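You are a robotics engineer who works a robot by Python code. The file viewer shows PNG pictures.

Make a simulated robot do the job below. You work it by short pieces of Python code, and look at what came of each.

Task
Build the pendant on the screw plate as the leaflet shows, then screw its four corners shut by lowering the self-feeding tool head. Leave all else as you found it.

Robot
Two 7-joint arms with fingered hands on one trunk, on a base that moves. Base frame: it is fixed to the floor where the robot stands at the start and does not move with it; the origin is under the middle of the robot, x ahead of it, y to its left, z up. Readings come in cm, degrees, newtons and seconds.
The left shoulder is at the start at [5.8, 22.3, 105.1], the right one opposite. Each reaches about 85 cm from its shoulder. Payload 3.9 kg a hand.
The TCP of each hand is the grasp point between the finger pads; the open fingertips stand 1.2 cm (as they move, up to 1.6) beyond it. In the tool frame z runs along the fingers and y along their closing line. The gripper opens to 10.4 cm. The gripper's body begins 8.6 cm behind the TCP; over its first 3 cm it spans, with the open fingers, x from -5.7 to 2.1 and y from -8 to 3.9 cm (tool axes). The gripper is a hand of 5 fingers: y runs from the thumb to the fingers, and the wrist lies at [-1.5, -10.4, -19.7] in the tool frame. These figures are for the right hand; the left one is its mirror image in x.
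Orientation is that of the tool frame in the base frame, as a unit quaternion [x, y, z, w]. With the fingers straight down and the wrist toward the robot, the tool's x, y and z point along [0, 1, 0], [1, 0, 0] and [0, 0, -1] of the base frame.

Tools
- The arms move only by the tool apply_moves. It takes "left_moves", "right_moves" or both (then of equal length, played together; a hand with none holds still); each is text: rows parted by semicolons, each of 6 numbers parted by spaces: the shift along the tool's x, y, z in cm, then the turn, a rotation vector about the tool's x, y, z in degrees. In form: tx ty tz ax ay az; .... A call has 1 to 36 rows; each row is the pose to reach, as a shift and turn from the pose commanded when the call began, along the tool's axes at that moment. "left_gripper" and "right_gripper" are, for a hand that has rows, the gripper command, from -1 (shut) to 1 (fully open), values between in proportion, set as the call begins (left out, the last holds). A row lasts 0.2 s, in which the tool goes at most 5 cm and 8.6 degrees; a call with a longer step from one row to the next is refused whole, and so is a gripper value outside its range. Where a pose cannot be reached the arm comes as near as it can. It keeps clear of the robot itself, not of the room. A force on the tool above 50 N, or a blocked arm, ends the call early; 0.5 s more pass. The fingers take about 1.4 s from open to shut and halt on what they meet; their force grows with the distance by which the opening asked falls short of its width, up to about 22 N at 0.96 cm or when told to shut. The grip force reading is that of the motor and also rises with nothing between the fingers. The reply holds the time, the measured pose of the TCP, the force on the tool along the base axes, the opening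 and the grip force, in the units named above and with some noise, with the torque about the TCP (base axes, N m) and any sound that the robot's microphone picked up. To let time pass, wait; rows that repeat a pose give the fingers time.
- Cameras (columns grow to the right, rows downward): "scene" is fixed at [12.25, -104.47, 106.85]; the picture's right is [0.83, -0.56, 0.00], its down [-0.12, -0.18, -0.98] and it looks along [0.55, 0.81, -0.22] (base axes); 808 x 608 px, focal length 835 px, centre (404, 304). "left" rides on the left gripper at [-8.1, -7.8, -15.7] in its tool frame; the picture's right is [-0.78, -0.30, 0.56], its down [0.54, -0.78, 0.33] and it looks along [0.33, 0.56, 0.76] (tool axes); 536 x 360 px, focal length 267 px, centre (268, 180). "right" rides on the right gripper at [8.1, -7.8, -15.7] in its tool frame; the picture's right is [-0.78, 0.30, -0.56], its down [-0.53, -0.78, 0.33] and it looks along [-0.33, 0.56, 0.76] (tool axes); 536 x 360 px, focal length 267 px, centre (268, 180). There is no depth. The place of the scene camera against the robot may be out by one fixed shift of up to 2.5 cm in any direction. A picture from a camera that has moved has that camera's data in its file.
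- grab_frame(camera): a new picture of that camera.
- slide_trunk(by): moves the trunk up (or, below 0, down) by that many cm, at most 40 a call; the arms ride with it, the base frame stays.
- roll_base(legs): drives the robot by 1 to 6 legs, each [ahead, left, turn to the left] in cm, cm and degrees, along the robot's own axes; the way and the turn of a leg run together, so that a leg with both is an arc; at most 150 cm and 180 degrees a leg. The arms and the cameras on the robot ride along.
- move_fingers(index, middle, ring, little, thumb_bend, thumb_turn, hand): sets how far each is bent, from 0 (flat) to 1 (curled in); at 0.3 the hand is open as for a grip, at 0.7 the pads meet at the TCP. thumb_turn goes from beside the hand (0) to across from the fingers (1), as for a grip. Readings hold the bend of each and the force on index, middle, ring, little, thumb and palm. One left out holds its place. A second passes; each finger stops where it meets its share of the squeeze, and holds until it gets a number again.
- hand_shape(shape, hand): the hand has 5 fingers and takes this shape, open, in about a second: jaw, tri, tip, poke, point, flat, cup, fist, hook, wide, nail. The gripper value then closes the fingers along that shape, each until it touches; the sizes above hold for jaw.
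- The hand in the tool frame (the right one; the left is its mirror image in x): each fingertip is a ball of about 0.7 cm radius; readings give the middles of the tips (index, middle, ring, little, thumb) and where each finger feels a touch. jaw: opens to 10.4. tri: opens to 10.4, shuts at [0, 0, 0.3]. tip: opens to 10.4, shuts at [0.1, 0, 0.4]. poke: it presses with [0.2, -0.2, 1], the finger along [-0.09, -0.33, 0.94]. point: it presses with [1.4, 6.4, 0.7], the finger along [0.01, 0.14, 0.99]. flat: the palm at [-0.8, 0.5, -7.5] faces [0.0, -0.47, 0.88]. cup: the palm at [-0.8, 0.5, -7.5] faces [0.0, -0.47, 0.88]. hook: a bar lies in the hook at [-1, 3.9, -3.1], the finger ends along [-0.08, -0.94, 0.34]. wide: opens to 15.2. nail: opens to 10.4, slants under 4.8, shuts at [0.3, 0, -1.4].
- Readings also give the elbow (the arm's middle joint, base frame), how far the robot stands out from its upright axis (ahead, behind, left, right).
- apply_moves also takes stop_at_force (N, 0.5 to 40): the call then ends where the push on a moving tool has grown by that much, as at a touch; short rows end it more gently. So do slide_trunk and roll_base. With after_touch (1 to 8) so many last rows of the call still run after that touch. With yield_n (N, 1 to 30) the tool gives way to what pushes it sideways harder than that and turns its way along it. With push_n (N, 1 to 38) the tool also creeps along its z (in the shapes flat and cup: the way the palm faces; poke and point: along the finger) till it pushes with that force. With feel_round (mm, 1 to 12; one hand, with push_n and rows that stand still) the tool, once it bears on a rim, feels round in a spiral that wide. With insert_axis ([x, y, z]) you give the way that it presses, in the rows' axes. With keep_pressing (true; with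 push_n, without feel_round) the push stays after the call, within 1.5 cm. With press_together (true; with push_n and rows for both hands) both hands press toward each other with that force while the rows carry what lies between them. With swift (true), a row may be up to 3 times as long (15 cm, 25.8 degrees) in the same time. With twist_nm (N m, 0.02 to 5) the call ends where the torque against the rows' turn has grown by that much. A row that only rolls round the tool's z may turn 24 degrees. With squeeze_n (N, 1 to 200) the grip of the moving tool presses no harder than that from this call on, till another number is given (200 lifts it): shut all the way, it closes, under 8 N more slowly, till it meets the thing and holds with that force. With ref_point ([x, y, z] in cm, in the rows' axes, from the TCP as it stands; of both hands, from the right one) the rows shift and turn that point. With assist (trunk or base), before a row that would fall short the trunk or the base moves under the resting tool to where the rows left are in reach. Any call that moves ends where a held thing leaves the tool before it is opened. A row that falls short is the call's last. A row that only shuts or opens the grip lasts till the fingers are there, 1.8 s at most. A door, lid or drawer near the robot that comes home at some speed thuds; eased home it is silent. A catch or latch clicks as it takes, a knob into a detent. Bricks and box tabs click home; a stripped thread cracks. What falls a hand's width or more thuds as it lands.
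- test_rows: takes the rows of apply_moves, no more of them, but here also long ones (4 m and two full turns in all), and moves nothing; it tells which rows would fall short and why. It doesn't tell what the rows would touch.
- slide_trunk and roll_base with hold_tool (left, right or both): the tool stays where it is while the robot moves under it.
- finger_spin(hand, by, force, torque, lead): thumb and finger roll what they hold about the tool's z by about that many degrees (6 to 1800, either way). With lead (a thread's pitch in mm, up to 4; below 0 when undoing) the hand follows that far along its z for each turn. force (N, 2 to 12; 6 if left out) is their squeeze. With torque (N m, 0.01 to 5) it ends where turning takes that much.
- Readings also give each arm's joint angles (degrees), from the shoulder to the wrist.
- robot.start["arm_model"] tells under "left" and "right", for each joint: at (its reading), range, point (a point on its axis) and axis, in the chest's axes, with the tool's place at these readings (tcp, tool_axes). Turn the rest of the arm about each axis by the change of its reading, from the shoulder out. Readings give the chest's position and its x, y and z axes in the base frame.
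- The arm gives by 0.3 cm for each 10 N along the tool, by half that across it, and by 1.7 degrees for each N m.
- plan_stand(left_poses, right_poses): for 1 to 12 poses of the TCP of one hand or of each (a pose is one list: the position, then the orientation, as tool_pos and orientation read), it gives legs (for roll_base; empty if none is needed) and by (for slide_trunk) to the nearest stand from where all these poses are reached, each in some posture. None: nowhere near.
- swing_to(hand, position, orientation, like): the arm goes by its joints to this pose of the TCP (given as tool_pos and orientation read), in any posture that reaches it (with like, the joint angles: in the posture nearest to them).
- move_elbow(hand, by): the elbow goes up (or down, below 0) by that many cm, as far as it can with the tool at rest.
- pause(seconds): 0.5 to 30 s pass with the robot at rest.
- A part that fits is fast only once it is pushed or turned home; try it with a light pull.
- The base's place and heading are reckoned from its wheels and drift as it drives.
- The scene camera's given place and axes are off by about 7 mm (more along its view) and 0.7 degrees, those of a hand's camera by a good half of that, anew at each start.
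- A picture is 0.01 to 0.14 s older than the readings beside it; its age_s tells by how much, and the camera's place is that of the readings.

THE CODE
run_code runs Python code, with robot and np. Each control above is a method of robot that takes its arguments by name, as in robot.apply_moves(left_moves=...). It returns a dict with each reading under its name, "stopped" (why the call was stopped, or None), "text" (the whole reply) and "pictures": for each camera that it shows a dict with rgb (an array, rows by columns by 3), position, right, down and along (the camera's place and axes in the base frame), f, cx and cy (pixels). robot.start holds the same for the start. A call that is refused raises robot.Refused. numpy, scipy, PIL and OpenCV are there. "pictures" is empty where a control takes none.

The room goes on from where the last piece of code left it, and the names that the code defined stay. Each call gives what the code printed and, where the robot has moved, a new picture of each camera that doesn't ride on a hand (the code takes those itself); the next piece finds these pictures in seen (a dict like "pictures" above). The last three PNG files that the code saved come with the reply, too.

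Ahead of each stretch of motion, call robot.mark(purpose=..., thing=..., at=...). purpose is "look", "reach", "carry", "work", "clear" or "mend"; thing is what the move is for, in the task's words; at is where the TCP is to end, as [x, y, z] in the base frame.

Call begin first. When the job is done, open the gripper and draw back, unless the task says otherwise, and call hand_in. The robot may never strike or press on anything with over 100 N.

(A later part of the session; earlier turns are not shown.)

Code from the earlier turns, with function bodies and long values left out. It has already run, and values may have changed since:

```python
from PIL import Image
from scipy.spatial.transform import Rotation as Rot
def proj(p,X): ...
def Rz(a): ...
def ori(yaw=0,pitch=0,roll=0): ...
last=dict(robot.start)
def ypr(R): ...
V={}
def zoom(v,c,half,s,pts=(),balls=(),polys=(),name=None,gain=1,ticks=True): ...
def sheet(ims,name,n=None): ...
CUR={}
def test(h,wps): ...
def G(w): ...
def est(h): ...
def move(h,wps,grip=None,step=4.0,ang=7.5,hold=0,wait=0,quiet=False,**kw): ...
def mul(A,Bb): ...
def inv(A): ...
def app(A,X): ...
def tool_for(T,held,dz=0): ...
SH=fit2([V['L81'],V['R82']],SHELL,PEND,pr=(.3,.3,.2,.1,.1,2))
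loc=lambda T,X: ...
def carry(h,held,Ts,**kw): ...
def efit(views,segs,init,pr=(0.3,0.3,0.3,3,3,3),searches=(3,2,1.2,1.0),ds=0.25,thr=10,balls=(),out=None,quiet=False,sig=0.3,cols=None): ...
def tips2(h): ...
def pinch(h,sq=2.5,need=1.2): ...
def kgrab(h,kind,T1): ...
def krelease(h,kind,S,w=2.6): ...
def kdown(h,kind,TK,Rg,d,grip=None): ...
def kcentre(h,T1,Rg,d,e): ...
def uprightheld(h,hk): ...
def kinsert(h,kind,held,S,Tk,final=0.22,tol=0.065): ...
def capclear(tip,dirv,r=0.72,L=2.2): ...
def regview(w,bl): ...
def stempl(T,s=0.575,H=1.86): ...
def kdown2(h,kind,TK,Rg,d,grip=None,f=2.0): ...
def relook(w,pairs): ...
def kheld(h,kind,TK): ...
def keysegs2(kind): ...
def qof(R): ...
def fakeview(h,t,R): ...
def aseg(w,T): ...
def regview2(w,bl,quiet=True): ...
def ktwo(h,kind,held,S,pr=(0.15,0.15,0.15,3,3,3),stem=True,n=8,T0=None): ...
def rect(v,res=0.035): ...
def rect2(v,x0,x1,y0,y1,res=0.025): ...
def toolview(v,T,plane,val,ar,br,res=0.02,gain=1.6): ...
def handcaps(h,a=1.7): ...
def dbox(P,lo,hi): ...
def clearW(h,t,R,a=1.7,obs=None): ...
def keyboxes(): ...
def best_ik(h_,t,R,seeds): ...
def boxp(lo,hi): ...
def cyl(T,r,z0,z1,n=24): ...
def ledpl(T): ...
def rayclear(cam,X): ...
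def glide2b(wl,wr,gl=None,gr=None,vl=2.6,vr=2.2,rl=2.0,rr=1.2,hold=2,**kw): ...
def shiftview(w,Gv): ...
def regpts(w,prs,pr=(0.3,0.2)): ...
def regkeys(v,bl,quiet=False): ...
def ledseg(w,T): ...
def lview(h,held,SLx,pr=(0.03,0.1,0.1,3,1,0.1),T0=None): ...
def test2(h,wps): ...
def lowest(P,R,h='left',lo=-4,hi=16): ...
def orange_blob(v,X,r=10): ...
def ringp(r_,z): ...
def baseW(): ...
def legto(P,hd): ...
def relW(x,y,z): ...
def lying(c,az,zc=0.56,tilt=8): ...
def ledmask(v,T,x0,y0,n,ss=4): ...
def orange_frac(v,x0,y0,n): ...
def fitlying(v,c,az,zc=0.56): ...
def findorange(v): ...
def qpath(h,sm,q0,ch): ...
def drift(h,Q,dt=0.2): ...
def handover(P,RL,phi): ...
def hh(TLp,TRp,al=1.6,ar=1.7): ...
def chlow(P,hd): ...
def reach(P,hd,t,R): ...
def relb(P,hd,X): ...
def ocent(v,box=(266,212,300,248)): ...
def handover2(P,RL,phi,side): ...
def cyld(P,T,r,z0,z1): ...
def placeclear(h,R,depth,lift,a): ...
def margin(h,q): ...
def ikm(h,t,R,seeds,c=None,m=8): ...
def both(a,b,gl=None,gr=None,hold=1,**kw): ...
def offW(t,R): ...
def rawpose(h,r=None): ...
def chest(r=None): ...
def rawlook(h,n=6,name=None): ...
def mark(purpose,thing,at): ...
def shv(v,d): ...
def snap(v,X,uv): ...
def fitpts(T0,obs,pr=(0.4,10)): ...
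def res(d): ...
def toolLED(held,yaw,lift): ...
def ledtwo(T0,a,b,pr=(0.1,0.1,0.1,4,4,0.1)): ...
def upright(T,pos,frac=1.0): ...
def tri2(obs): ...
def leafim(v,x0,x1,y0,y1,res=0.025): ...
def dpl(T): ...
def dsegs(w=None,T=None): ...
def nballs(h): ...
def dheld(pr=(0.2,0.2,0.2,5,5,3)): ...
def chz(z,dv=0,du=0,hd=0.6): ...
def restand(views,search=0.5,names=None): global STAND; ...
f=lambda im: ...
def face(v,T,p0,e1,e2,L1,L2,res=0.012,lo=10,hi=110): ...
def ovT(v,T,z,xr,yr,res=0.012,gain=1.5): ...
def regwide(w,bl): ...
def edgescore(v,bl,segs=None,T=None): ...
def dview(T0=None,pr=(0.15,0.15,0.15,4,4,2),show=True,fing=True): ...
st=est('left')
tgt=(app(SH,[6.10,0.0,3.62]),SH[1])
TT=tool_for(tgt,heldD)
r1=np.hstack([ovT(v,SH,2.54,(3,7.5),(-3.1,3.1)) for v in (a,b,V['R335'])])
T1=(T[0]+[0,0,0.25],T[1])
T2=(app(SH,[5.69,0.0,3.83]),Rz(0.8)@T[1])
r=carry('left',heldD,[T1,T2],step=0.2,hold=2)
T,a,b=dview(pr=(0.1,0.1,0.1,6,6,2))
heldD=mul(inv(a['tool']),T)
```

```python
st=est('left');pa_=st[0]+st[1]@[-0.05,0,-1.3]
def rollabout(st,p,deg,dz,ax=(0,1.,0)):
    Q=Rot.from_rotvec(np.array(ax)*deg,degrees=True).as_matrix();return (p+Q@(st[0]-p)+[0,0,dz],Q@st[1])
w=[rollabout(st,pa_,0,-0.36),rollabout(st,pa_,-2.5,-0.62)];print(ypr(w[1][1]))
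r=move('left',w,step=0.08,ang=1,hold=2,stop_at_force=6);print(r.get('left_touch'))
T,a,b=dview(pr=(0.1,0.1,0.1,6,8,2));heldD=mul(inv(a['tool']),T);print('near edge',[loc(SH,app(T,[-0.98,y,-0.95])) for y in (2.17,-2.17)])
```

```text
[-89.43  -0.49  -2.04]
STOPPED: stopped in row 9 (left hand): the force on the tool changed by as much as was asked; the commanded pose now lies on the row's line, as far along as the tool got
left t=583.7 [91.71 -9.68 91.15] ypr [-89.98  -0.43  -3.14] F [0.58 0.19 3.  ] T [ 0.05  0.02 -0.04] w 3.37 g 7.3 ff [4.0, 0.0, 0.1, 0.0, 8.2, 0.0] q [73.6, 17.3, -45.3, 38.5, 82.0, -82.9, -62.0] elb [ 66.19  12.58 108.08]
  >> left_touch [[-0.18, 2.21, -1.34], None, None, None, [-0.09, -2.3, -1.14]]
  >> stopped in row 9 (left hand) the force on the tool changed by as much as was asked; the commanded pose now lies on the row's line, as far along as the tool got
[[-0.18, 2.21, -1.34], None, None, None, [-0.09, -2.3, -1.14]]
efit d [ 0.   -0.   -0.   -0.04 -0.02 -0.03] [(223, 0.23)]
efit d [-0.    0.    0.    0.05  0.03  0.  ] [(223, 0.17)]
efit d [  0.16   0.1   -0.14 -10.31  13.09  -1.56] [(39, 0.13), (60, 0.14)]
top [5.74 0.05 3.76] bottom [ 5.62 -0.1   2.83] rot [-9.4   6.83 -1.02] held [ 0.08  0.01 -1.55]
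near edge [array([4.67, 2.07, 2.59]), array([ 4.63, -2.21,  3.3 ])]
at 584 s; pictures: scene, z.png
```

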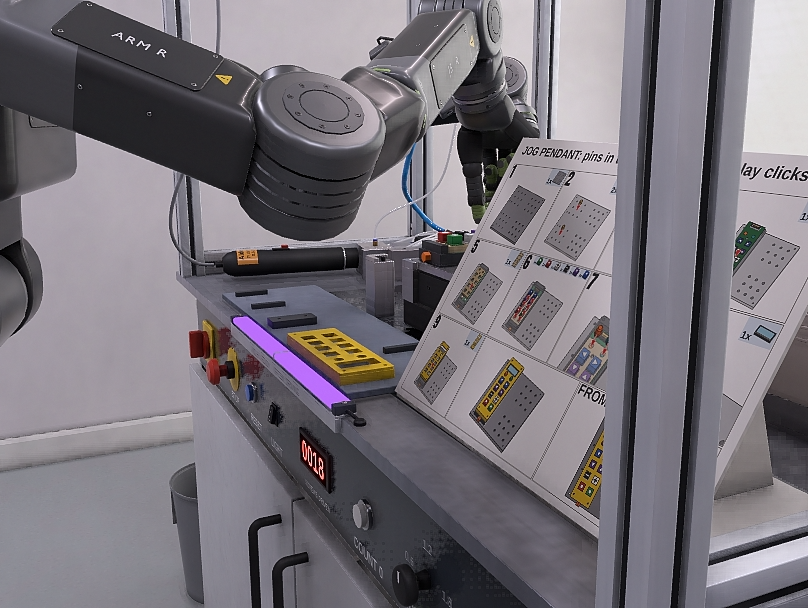

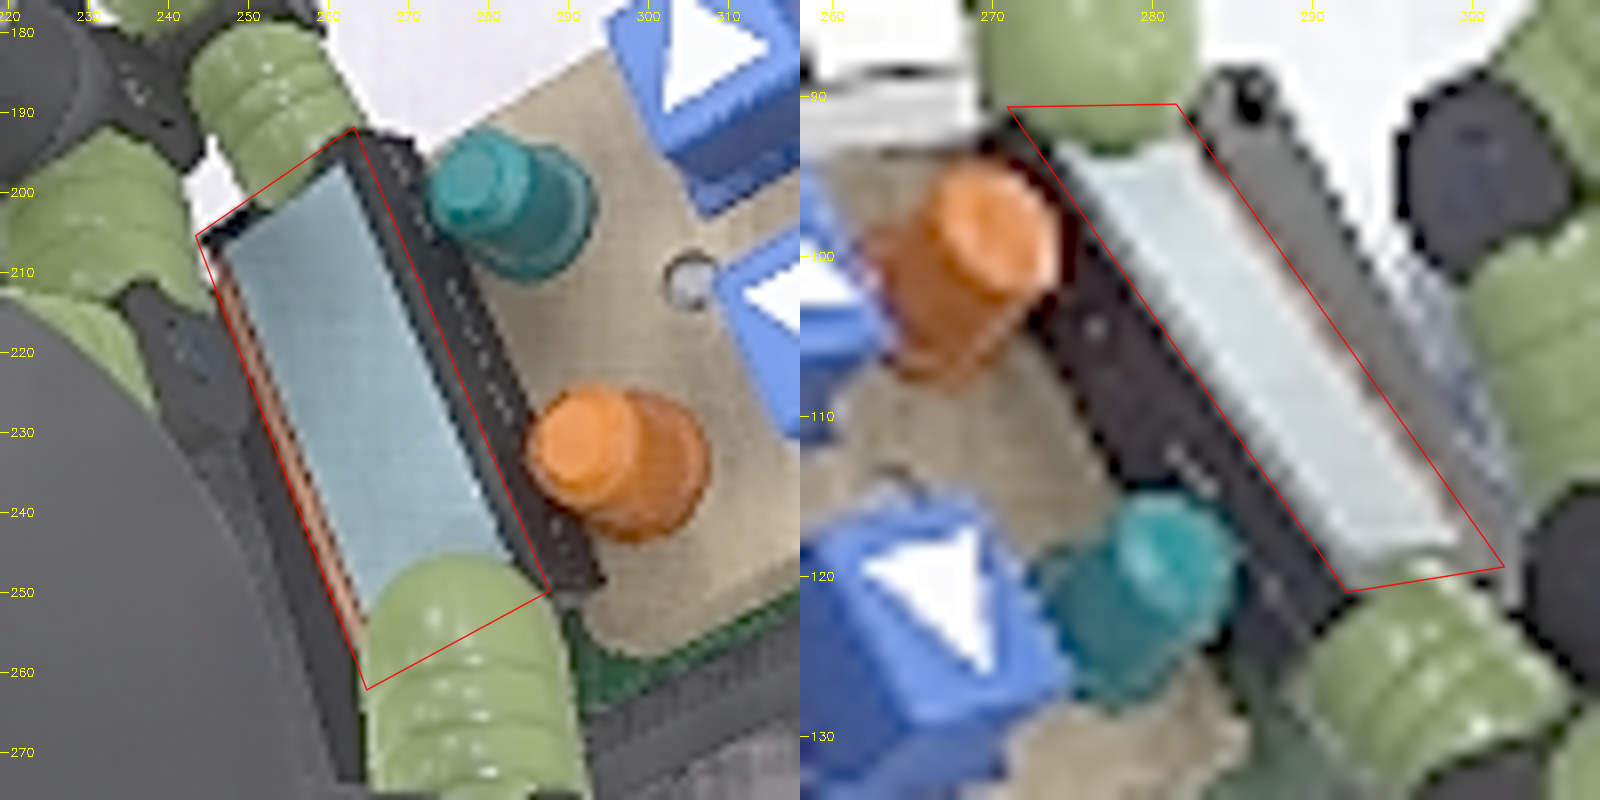

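```python
print(last['left_fingertips'],last['left_bend'],last['left_finger forces'],last.get('left_touch'),last['left_grip_width'],last['left_contact_force'],last['left_ft_torque'])
tp=tips2('left');print('tips in SH',[np.round(loc(SH,p),2) for p in tp],'in display',[np.round(loc(T,p),2) for p in tp])
for x,y in ((.98,2.17),(.98,1),(.98,-1),(.98,-2.17),(-.98,2.17),(-.98,-2.17)): print(x,y,np.round(loc(SH,app(T,[x,y,-.95])),2))
sheet([zoom(a,proj(a,app(T,[0,0,-0.7])),55,7,gain=1.8,balls=[(p,.68) for p in tp]),zoom(b,proj(b,app(T,[0,0,-0.7])),32,12,gain=1.8,balls=[(p,.68) for p in tp])],'z.png')
```

```text
[[-0.18, 2.42, -1.48], [0.95, -0.35, -5.26], [2.48, -0.59, -5.99], [3.63, -0.71, -6.6], [-0.14, -2.43, -1.61]] [0.7, 0.97, 0.98, 0.99, 0.5, 1.0] [4.0, 0.0, 0.1, 0.0, 8.2, 0.0] [[-0.18, 2.21, -1.34], None, None, None, [-0.09, -2.3, -1.14]] 3.37 [0.6, 0.1, 3.0] [0.05, 0.01, -0.04]
tips in SH [array([ 5.5 , -2.35,  3.69]), array([5.5 , 2.49, 3.86])] in display [array([-0.16, -2.36, -0.49]), array([-0.31,  2.39,  0.46])]
0.98 2.17 [6.61 2.01 2.36]
0.98 1 [6.6  0.86 2.55]
0.98 -1 [ 6.59 -1.11  2.88]
0.98 -2.17 [ 6.58 -2.27  3.07]
-0.98 2.17 [4.67 2.07 2.59]
-0.98 -2.17 [ 4.63 -2.21  3.3 ]
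Traceback (most recent call last):
  File "code354", line 4, in <module>
    sheet([zoom(a,proj(a,app(T,[0,0,-0.7])),55,7,gain=1.8,balls=[(p,.68) for p in tp]),zoom(b,proj(b,app(T,[0,0,-0.7])),32,12,gain=1.8,balls=[(p,.68) for p in tp])],'z.png')
    ~~~~~^^^^^^^^^^^^^^^^^^^^^^^^^^^^^^^^^^^^^^^^^^^^^^^^^^^^^^^^^^^^^^^^^^^^^^^^^^^^^^^^^^^^^^^^^^^^^^^^^^^^^^^^^^^^^^^^^^^^^^^^^^^^^^^^^^^^^^^^^^^^^^^^^^^^^^^^^^^^^^^^^^^^
  File "code32", line 32, in sheet
    Image.fromarray(np.vstack([np.hstack(ims[i:i+n]) for i in range(0,len(ims),n)])).save(name)
                               ~~~~~~~~~^^^^^^^^^^^^
ValueError: all the input array dimensions except for the concatenation axis must match exactly, but along dimension 0, the array at index 0 has size 770 and the array at index 1 has size 768
at 584 s; pictures: none, as the robot has not moved
```

```python
mark('mend','display',CUR['left'][0])
st=est('left');pt=st[0]+st[1]@[-0.1,-2.3,-1.14]
w=rollabout(st,pt,7.0,0.2,ax=(1.,0,0));print(ypr(w[1]),app(w,[0,2.4,-1.4])-app(st,[0,2.4,-1.4]))
test('left',[w])
```

```text
[-89.59  -7.54  -3.21] [ 0.    0.01 -0.37]
TEST every row is in reach
at 584 s; pictures: scene
```

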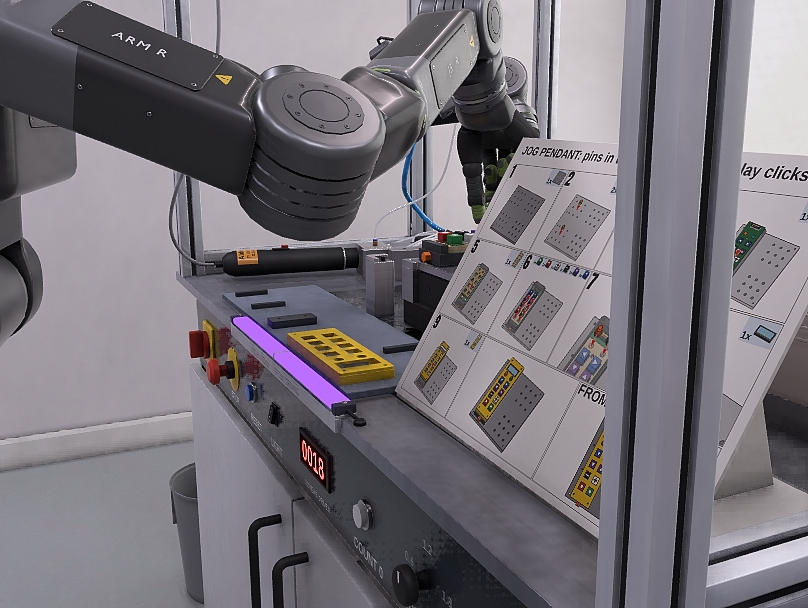

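```python
w=rollabout(st,pt,8.5,0.14,ax=(1.,0,0))
r=move('left',[w],step=0.2,ang=1.7,hold=1,grip=G(3.7),squeeze_n=3);print(r.get('left_touch'),r['left_fingertips'][0],r['left_fingertips'][4])
T,a,b=dview(T0=(T[0]-[0,0,0.2],Rot.from_rotvec([6,-2,0],degrees=True).as_matrix()@T[1]),pr=(0.2,0.2,0.2,8,8,3))
for x,y in ((.98,1),(.98,-1),(-.98,2.17),(-.98,-2.17)): print(x,y,np.round(loc(SH,app(T,[x,y,-.95])),2))
```

```text
left t=585.9 [91.77 -9.39 91.23] ypr [-89.52  -9.34  -2.69] F [1.62 1.27 8.1 ] T [ 0.16  0.09 -0.04] w 3.97 g 0.0 ff [0.0, 0.0, 0.1, 0.1, 7.5, 0.0] q [76.7, 14.7, -49.8, 36.4, 76.8, -85.1, -58.7] elb [ 66.31  10.74 109.8 ]
  >> left_touch [None, None, None, None, [-0.52, -2.37, -0.71]]
[None, None, None, None, [-0.52, -2.37, -0.71]] [-0.16, 2.62, -1.35] [-0.17, -2.95, -1.42]
efit d [-0.    0.   -0.01 -0.    0.04  0.06] [(223, 0.25)]
efit d [ 0.01  0.01 -0.01 -0.   -0.01  0.14] [(223, 0.15)]
efit d [ 0.05  0.02  0.09  5.12 -0.14 -0.05] [(24, 0.28), (37, 0.33)]
top [5.79 0.07 3.65] bottom [5.71 0.1  2.7 ] rot [ 1.74  4.79 -0.66] held [ 0.21 -0.03 -1.31]
0.98 1 [6.7  1.09 2.65]
0.98 -1 [ 6.68 -0.91  2.59]
-0.98 2.17 [4.76 2.28 2.85]
-0.98 -2.17 [ 4.71 -2.05  2.72]
at 586 s; pictures: scene, z.png
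```

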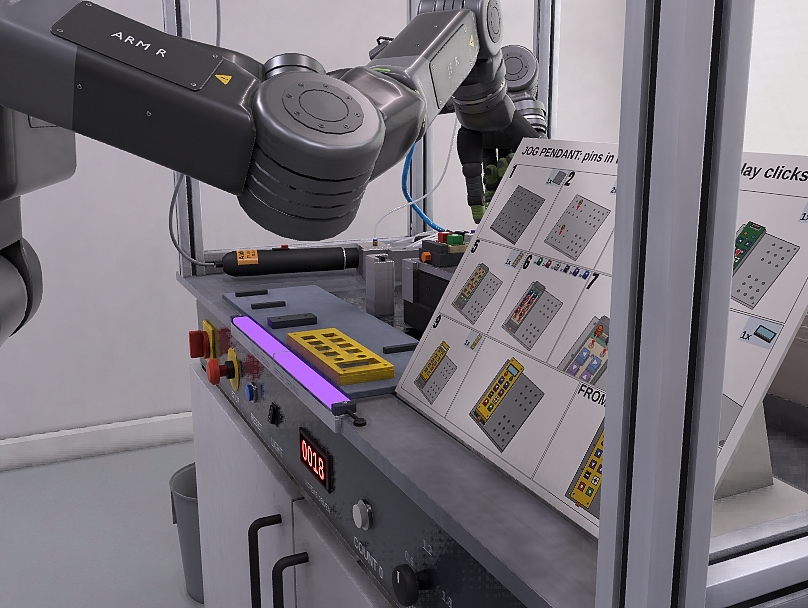

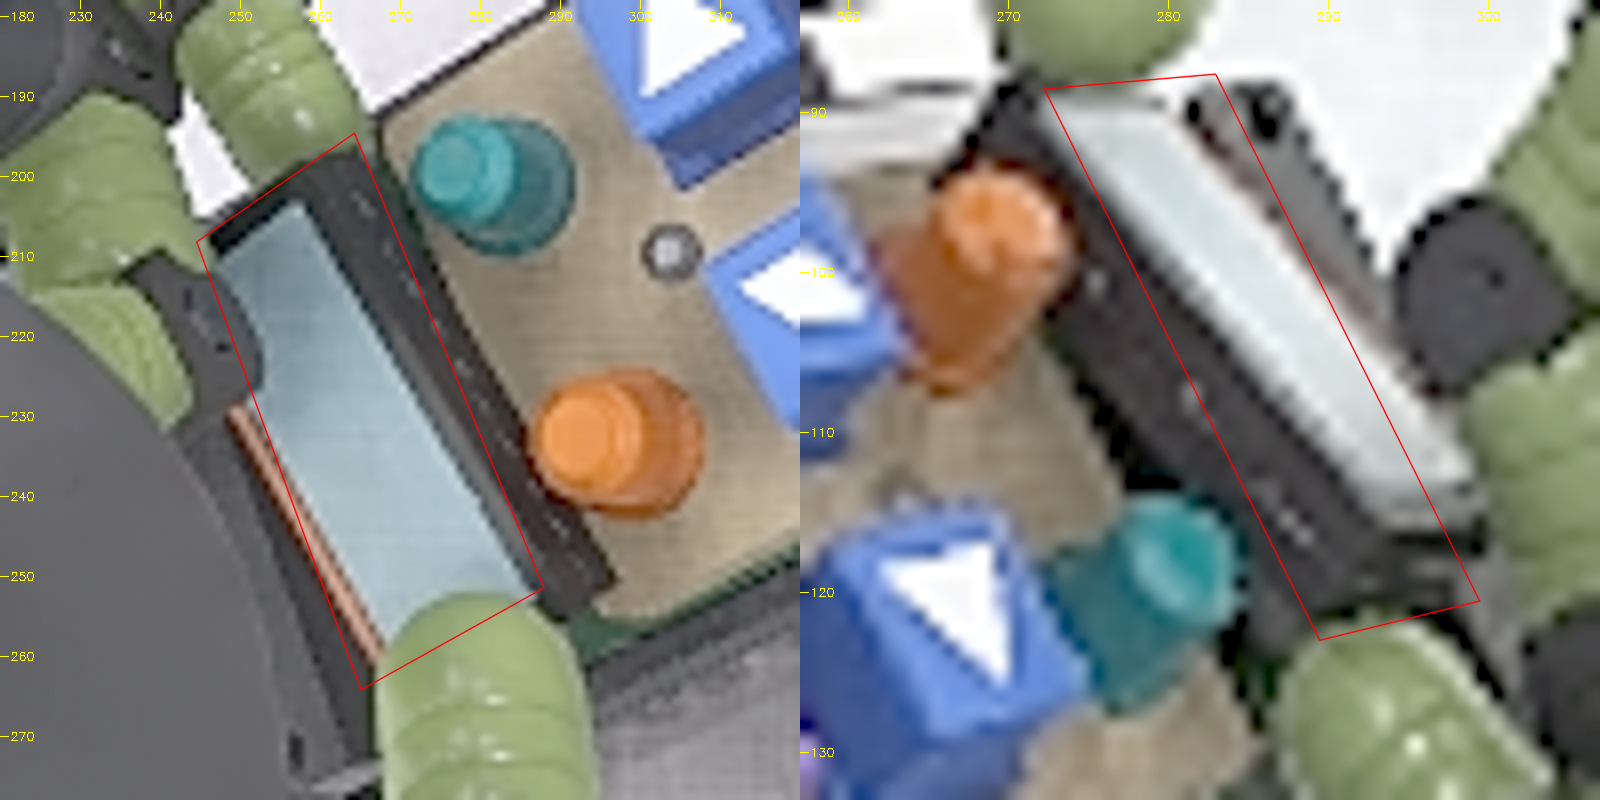

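```python
Tq=fitpts(T,[(a,[-.75,-1.91,0],(257.7,203.3)),(a,[.75,-1.91,0],(246.3,211.3)),(b,[-.75,1.91,0],(272.3,89.7)),(b,[.75,1.91,0],(279.3,88.7)),(b,[-.75,-1.91,0],(293.3,115.3)),(b,[.75,-1.91,0],(299.3,113)),(a,[-.98,2.17,-.95],(297,250.5))],pr=(1,30))
T=efit([a,b],dsegs,Tq,pr=(.1,.1,.1,4,4,3),ds=0.15,searches=(1.5,1),balls=nballs('left')+[(app(CUR['left'],[0.9,0.3,-3.4]),1.0)])
print('top',loc(SH,T[0]),'rot',Rot.from_matrix(SH[1].T@T[1]).as_rotvec(degrees=True))
for x,y in ((.98,2.17),(.98,1),(.98,-1),(.98,-2.17),(-.98,2.17),(-.98,-2.17)): print(x,y,np.round(loc(SH,app(T,[x,y,-.95])),2),np.round(loc(SH,app(T,[x,y,0])),2))
tp=tips2('left');print('tips in SH',[np.round(loc(SH,p),2) for p in tp],'in display',[np.round(loc(T,p),2) for p in tp],'touch',loc(T,app(CUR['left'],last['left_touch'][4])))
sheet([zoom(a,proj(a,app(T,[0,0,-0.7])),50,8,polys=dpl(T),gain=1.6),zoom(b,proj(b,app(T,[0,0,-0.7])),25,16,polys=dpl(T),gain=1.6)],'z.png')
```

```text
[ 0.9 -1.1 -1.4  1.4  0.6 -0.7  0.5  1.  -0.3 -0.8  0.   1.2  0.9  0.1]
efit d [ 0.11  0.01 -0.07 -2.18 -4.46  1.87] [(32, 0.08), (70, 0.2)]
top [5.9  0.36 3.81] rot [-13.47   9.13   0.94]
0.98 2.17 [6.65 2.24 2.24] [6.8  2.46 3.15]
0.98 1 [6.69 1.11 2.51] [6.84 1.33 3.42]
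0.98 -1 [ 6.76 -0.84  2.97] [ 6.91 -0.62  3.88]
0.98 -2.17 [ 6.8  -1.98  3.24] [ 6.95 -1.76  4.15]
-0.98 2.17 [4.71 2.25 2.55] [4.86 2.47 3.46]
-0.98 -2.17 [ 4.86 -1.97  3.55] [ 5.01 -1.75  4.46]
tips in SH [array([ 5.41, -2.55,  3.28]), array([5.43, 2.94, 4.24])] in display [array([-0.4 , -2.69, -1.26]), array([-0.54,  2.43,  0.95])] touch [-0.79  2.17  0.03]
at 586 s; pictures: z.png
```

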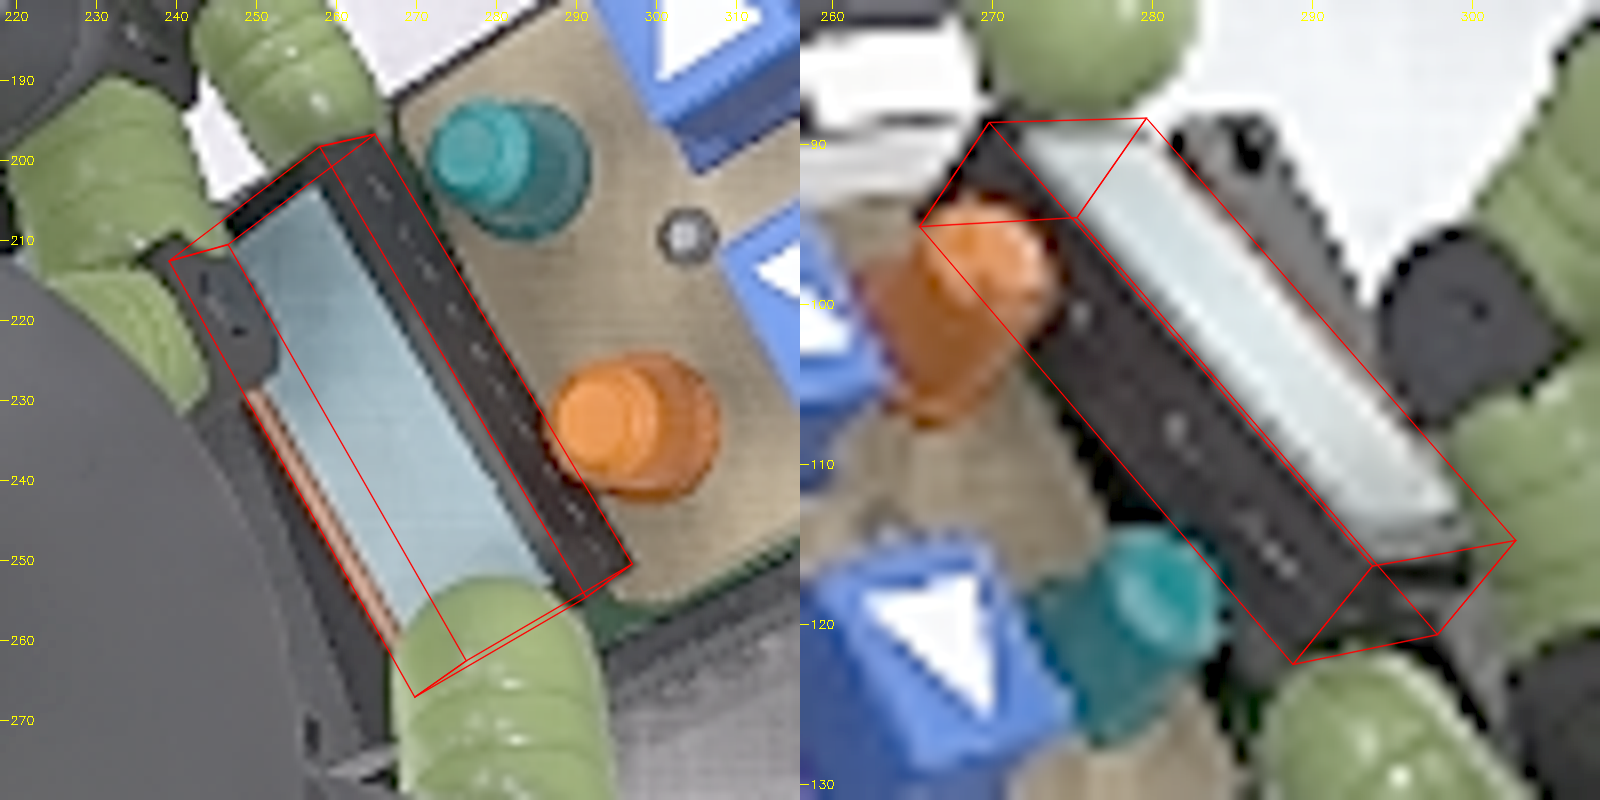

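```python
st=est('left');r=move('left',[(st[0]+[0,-0.08,0.2],st[1]),(st[0]+[0,-0.25,0.42],st[1])],step=0.08,hold=2);print(r.get('left_touch'),r['left_fingertips'][0],r['left_fingertips'][4])
Tflat=mul(SH,(np.array([5.78,0.15,3.45]),Rot.from_rotvec([0,2.7,0],degrees=True).as_matrix()))
T,a,b=dview(T0=Tflat,pr=(0.2,0.2,0.2,8,8,3))
```

```text
left t=588.4 [91.81 -9.66 91.22] ypr [-89.62  -9.12  -2.57] F [-0.11  1.3   1.7 ] T [ 0.05  0.04 -0.03] w 3.61 g 0.5 ff [0.6, 0.0, 0.1, 0.0, 2.9, 0.0] q [76.9, 14.3, -49.7, 36.0, 76.7, -85.1, -58.8] elb [ 66.19  10.57 109.9 ]
  >> left_mean force [0.59, 1.3, 1.95]
  >> left_touch [[-0.1, 1.75, -1.66], None, None, None, [-0.4, -2.1, -0.97]]
[[-0.1, 1.75, -1.66], None, None, None, [-0.4, -2.1, -0.97]] [-0.2, 2.35, -1.44] [-0.05, -2.63, -1.54]
efit d [-0.   -0.   -0.   -0.01  0.03 -0.01] [(223, 0.24)]
efit d [ 0.    0.   -0.    0.02  0.01  0.01] [(223, 0.16)]
efit d [ 0.07 -0.05  0.07 -4.34 -9.46 -0.65] [(19, 0.5), (33, 0.35)]
top [5.85 0.1  3.51] bottom [5.97 0.03 2.57] rot [-4.31 -6.77 -0.75] held [ 0.24 -0.14 -1.11]
at 588 s; pictures: scene, z.png
```

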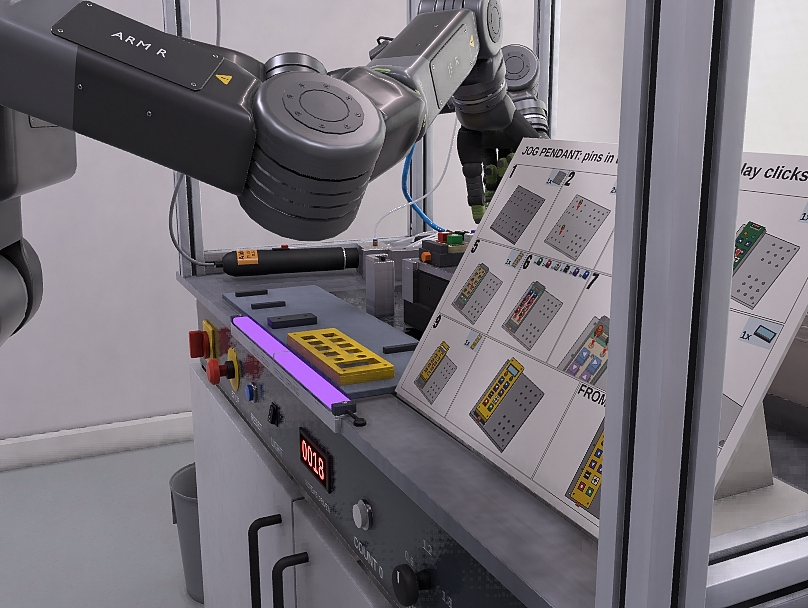

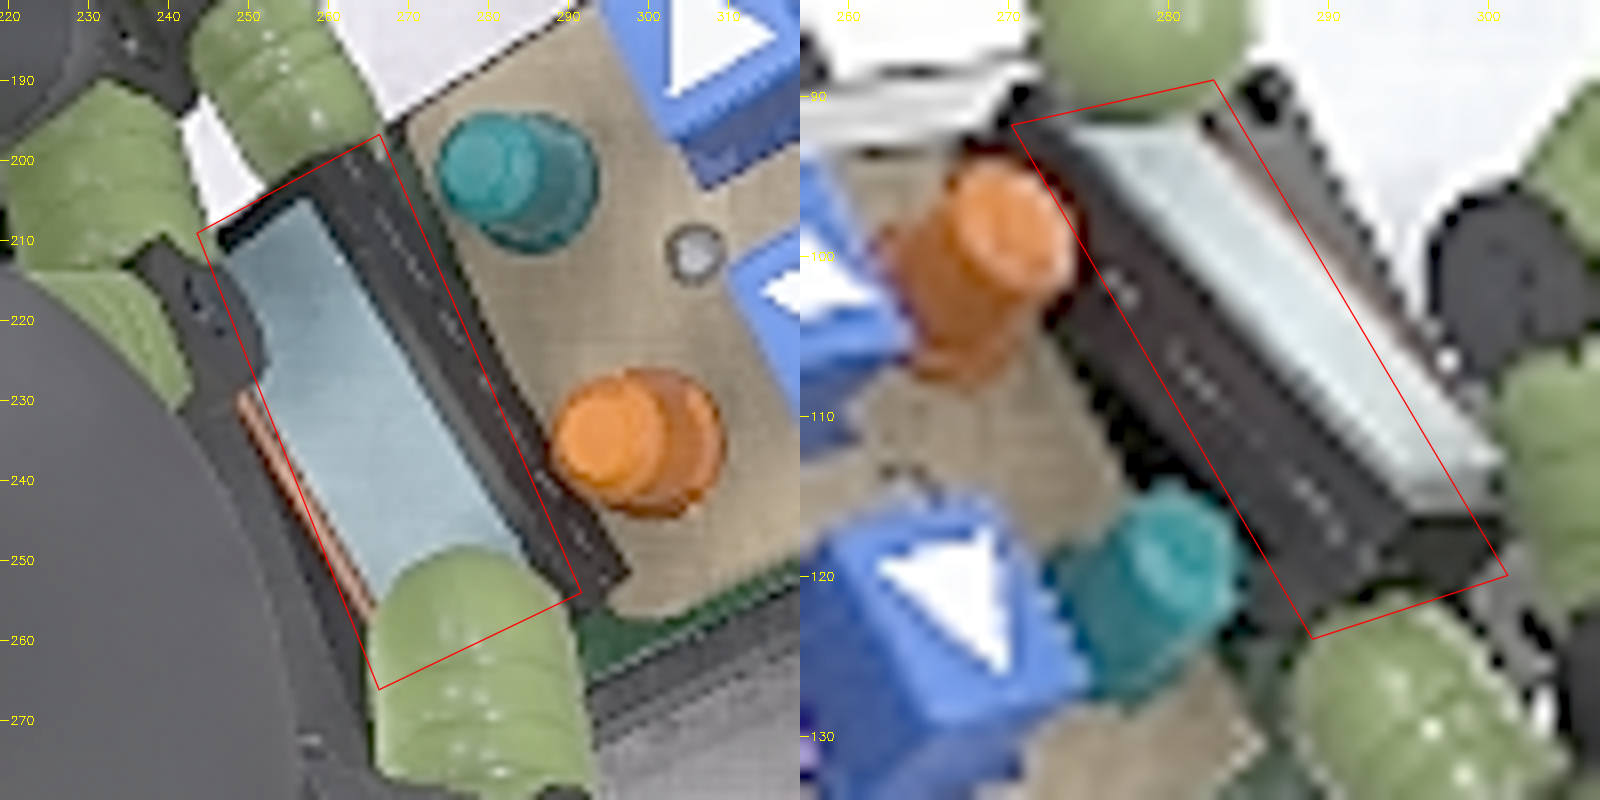

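```python
st=est('left');r=move('left',[(st[0]+[0,-0.03,0.25],st[1])],step=0.09,hold=2,grip=G(4.1));print(r.get('left_touch'),r['left_fingertips'][0],r['left_fingertips'][4])
vl=rawlook('left',6);vr=rawlook('right',6)
sheet([zoom(vl,(268,228),50,8,gain=1.6),zoom(vr,(285,105),25,16,gain=1.6)],'z.png')
```

```text
left t=589.7 [91.77 -9.68 91.55] ypr [-89.5   -9.01  -2.55] F [-0.51  0.63  0.6 ] T [0.02 0.01 0.  ] w 4.26 g 0.1 ff [0.0, 0.0, 0.1, 0.0, 0.1, 0.0] q [77.0, 14.4, -49.6, 36.3, 76.7, -85.2, -58.5] elb [ 66.19  10.57 109.9 ]
  >> left_mean force [-0.11, -0.02, 0.51]
None [-0.17, 2.84, -1.38] [-0.1, -2.8, -1.5]
at 590 s; pictures: scene, z.png
```

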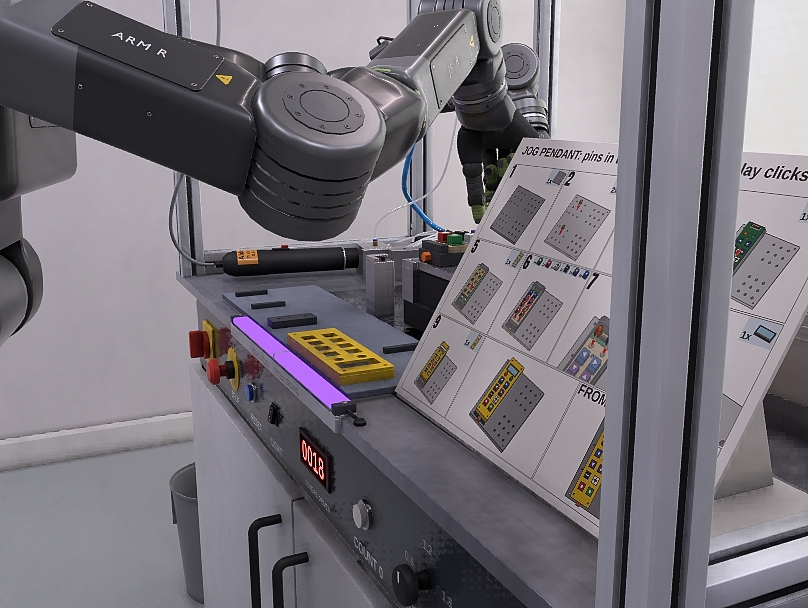

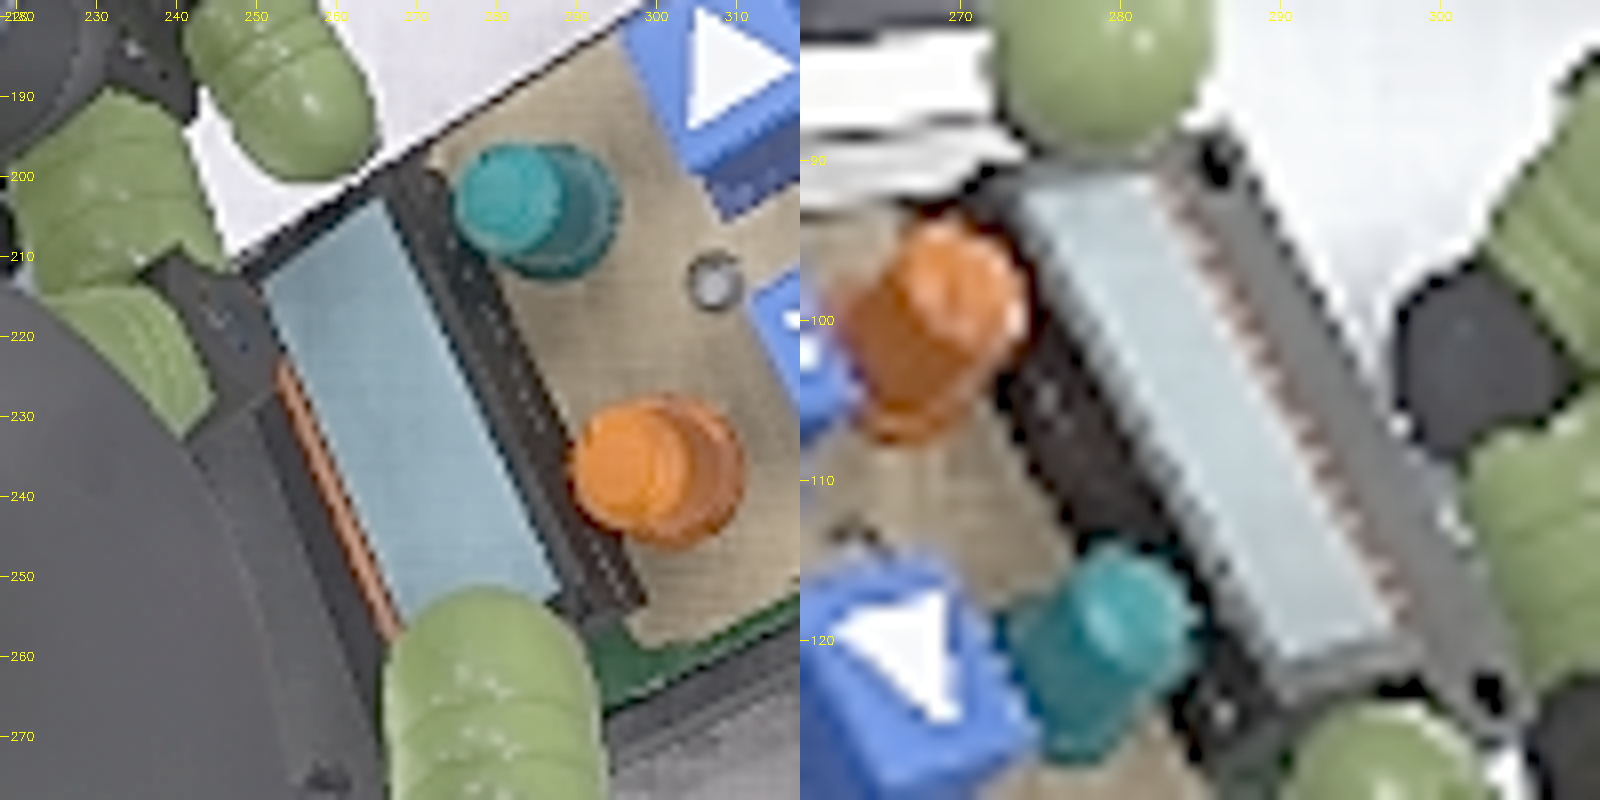

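```python
T,a,b=dview(T0=mul(SH,(np.array([5.72,0.1,3.45]),Rot.from_rotvec([0,2.7,0],degrees=True).as_matrix())),pr=(0.2,0.2,0.2,6,6,3))
for x,y in ((.98,1),(.98,-1),(-.98,2.17),(-.98,-2.17)): print(x,y,np.round(loc(SH,app(T,[x,y,-.95])),2))
print([np.round(loc(T,p),2) for p in tips2('left')])
```

```text
efit d [-0.   -0.   -0.   -0.    0.03 -0.01] [(223, 0.25)]
efit d [ 0.01  0.01 -0.01  0.05 -0.02  0.01] [(223, 0.17)]
efit d [ 0.1  -0.03  0.1  -0.42  1.95  1.63] [(39, 0.03), (70, 0.09)]
top [5.82 0.07 3.55] bottom [5.75 0.06 2.6 ] rot [-0.46  4.64  1.62] held [ 0.22 -0.2  -0.95]
0.98 1 [6.69 1.09 2.51]
0.98 -1 [ 6.75 -0.91  2.53]
-0.98 2.17 [4.71 2.2  2.66]
-0.98 -2.17 [ 4.83 -2.14  2.69]
[array([-0.43, -3.06, -0.09]), array([-0.33,  2.48,  0.96])]
at 590 s; pictures: z.png
```

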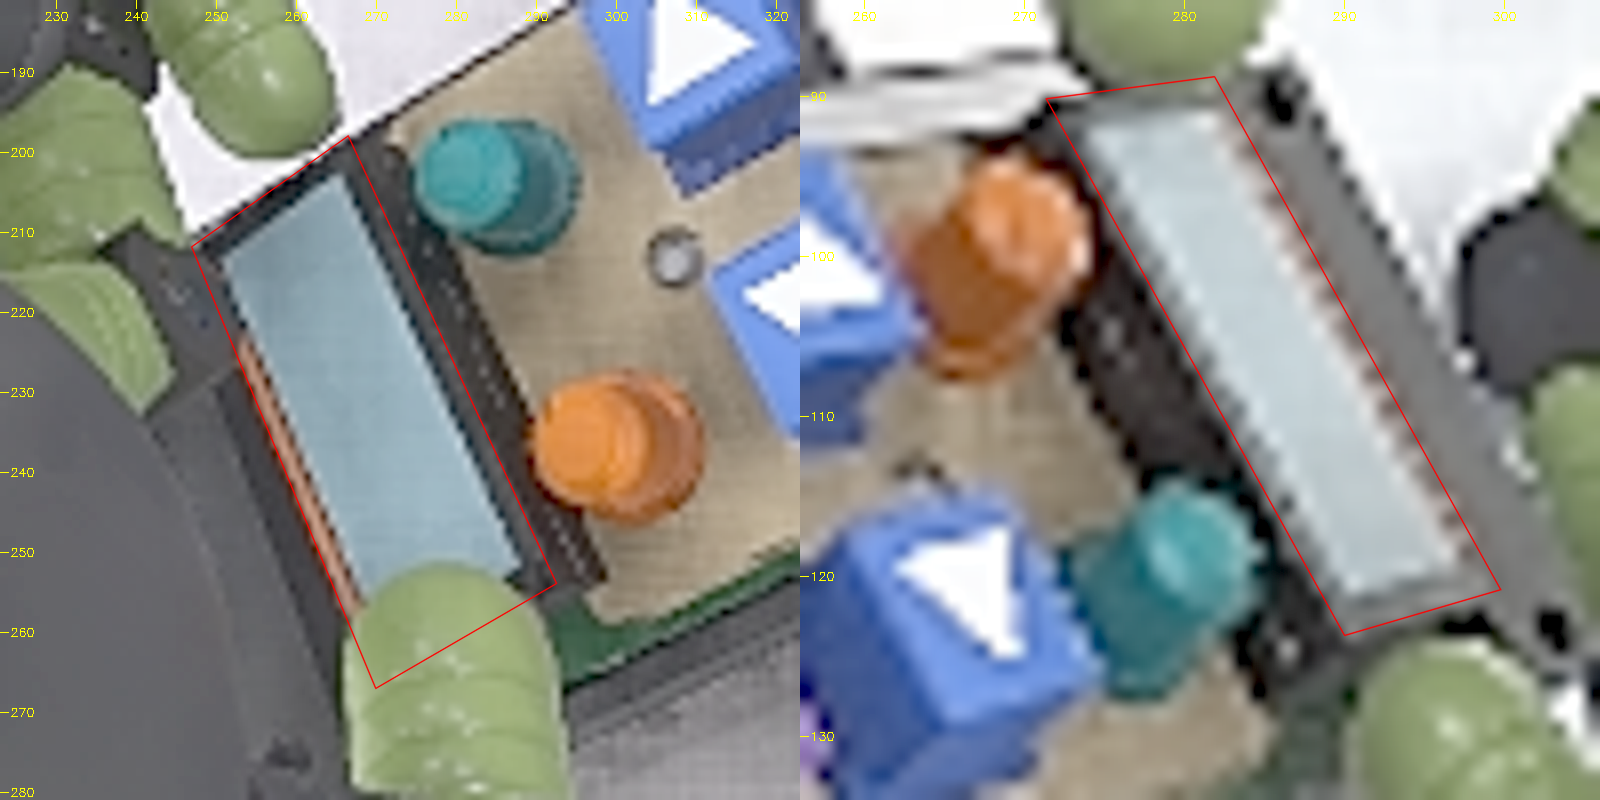

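```python
Rh=T[1]@Rot.from_rotvec([0,-4.5,0],degrees=True).as_matrix()@ori(-90);print(ypr(Rh))
tg=(app(T,[0.42,0,-0.42])-Rh@[-0.12,0,-1.45],Rh);off=est('left')[0]-CUR['left'][0]
w1=(tg[0]+off+T[1]@[-0.3,-0.05,0.95],Rh);w2=(tg[0]+off+[0,0,0.55],Rh)
r=move('left',[w1,w2],grip=G(4.85),step=0.25,ang=2.5,hold=2);print(r.get('left_touch'),r['left_fingertips'][0],r['left_fingertips'][4])
T,a,b=dview(T0=T,pr=(0.05,0.05,0.05,2,2,2));print([np.round(loc(T,p),2) for p in tips2('left')],loc(T,app(CUR['left'],[-0.12,0,-1.45])))
```

```text
[-88.47   0.4   -0.12]
left t=591.4 [92.42 -9.79 91.12] ypr [-88.23   0.37  -0.43] F [-0.26 -0.25  0.3 ] T [-0.01  0.03  0.01] w 4.77 g 0.0 ff [0.0, 0.0, 0.0, 0.1, 0.2, 0.0] q [72.0, 18.6, -44.2, 42.2, 80.5, -80.2, -60.8] elb [ 65.84  13.49 107.5 ]
  >> left_mean force [0.16, -0.01, -0.47]
None [-0.06, 3.15, -1.41] [-0.08, -3.17, -1.42]
efit d [-0.   -0.   -0.   -0.02  0.03 -0.01] [(223, 0.25)]
efit d [ 0.01  0.01 -0.01  0.04 -0.02  0.01] [(223, 0.17)]
efit d [-0.01 -0.    0.    0.45  0.29  0.2 ] [(57, 0.11), (70, 0.08)]
top [5.81 0.07 3.55] bottom [5.73 0.07 2.6 ] rot [-0.02  4.93  1.84] held [-0.52 -0.02 -1.29]
[array([ 0.44, -3.17,  0.19]), array([0.44, 3.15, 0.13])] [ 0.38 -0.02  0.19]
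at 591 s; pictures: scene, z.png
```

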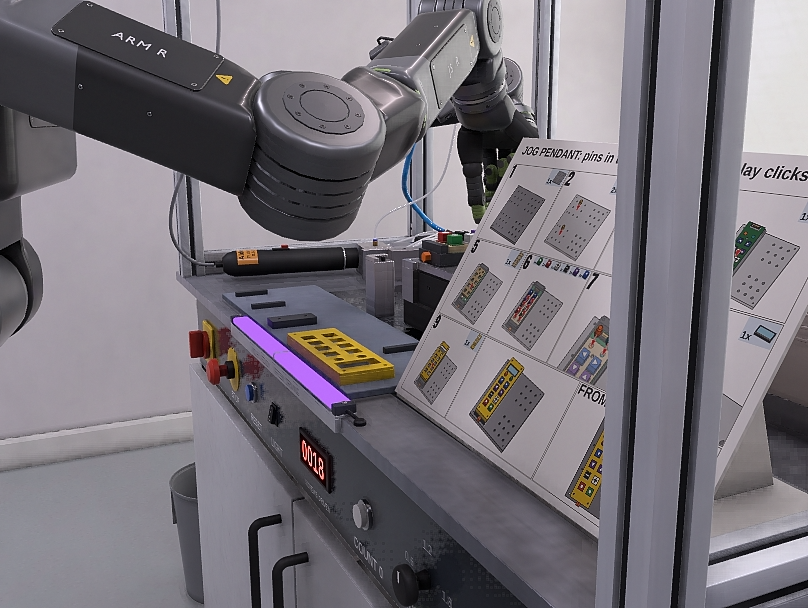

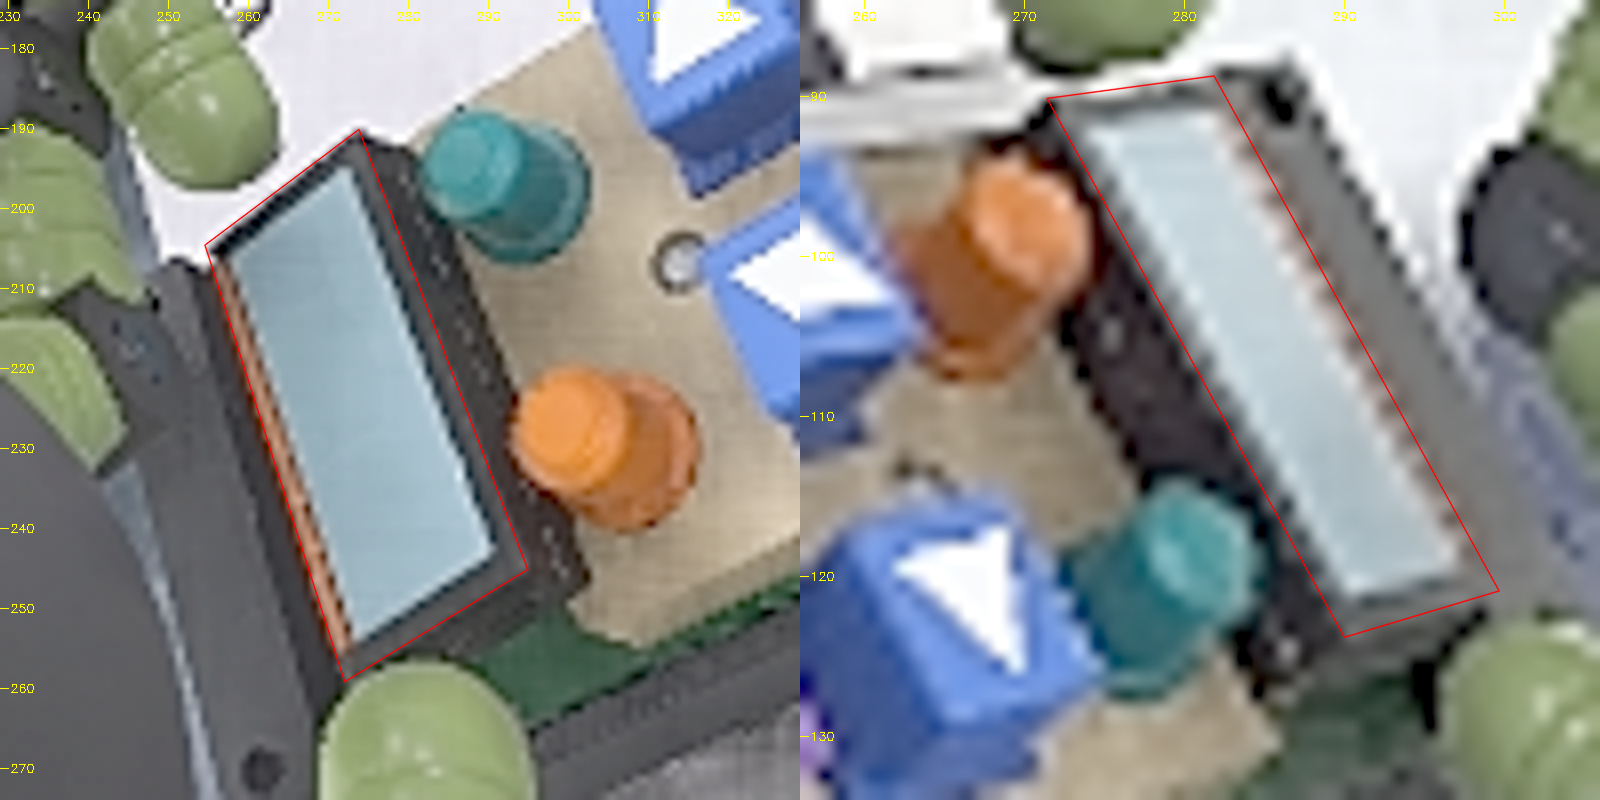

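```python
st=est('left');r=move('left',[(st[0]+[0.0,0.02,-0.63],st[1])],step=0.16,hold=2);print(r.get('left_touch'))
T,a,b=dview(T0=T,pr=(0.05,0.05,0.05,2,2,2),show=False);pp=loc(T,app(CUR['left'],[-0.12,0,-1.45]));print([np.round(loc(T,p),2) for p in tips2('left')],pp)
if -0.55<pp[2]<-0.3 and max(r['left_finger forces'])<0.5:
    r=pinch('left',3);print(r.get('left_touch'))
    T,a,b=dview(T0=T,pr=(0.1,0.1,0.1,4,4,3));print([np.round(loc(T,p),2) for p in tips2('left')]);heldD=mul(inv(a['tool']),T)
```

```text
left t=592.9 [92.42 -9.61 90.36] ypr [-88.46   0.48  -0.31] F [-0.64  0.2   0.1 ] T [ 0.02  0.   -0.01] w 4.77 g 0.1 ff [0.1, 0.0, 0.1, 0.0, 0.0, 0.1] q [71.5, 18.5, -44.2, 41.8, 80.4, -79.7, -61.4] elb [ 65.81  13.51 107.49]
  >> left_mean force [-0.05, 0.27, -0.12]
None
efit d [-0.   -0.   -0.   -0.    0.03 -0.01] [(223, 0.27)]
efit d [ 0.    0.   -0.    0.03 -0.    0.02] [(223, 0.16)]
efit d [ 0.   -0.01 -0.01  0.13  0.36 -0.14] [(52, 0.08), (70, 0.12)]
top [5.81 0.06 3.55] bottom [5.73 0.06 2.6 ] rot [0.12 5.29 1.71] held [-0.5   0.03 -2.  ]
[array([ 0.48, -3.13, -0.52]), array([ 0.47,  3.19, -0.57])] [ 0.42  0.02 -0.51]
left t=594.2 [92.43 -9.62 90.37] ypr [-88.35   0.36  -0.21] F [-0.22 -1.15  0.3 ] T [-0.01  0.01 -0.03] w 3.95 g 2.9 ff [2.8, 0.0, 0.0, 0.0, 2.7, 0.0] q [71.5, 18.5, -44.2, 41.8, 80.4, -79.7, -61.4] elb [ 65.81  13.51 107.49]
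  >> left_mean force [-0.09, -0.14, 0.3]
  >> left_touch [[-0.1, 2.21, -1.43], None, None, None, [-0.2, -2.19, -1.49]]
[[-0.1, 2.58, -1.42], [0.94, -0.37, -5.25], [2.54, -0.7, -5.99], [3.72, -0.73, -6.61], [-0.1, -2.77, -1.51]]
[[-0.1, 2.21, -1.43], None, None, None, [-0.2, -2.19, -1.49]]
efit d [-0.   -0.   -0.   -0.01  0.02 -0.01] [(223, 0.26)]
efit d [ 0.    0.   -0.01  0.05 -0.01  0.02] [(223, 0.17)]
efit d [-0.04 -0.04 -0.06  0.16 -2.91 -0.33] [(54, 0.06), (70, 0.09)]
top [5.77 0.02 3.48] bottom [5.74 0.03 2.53] rot [0.26 2.38 1.4 ] held [-0.54  0.05 -1.94]
[array([ 0.47, -2.54, -0.47]), array([ 0.44,  2.82, -0.45])]
at 594 s; pictures: scene, z.png
```

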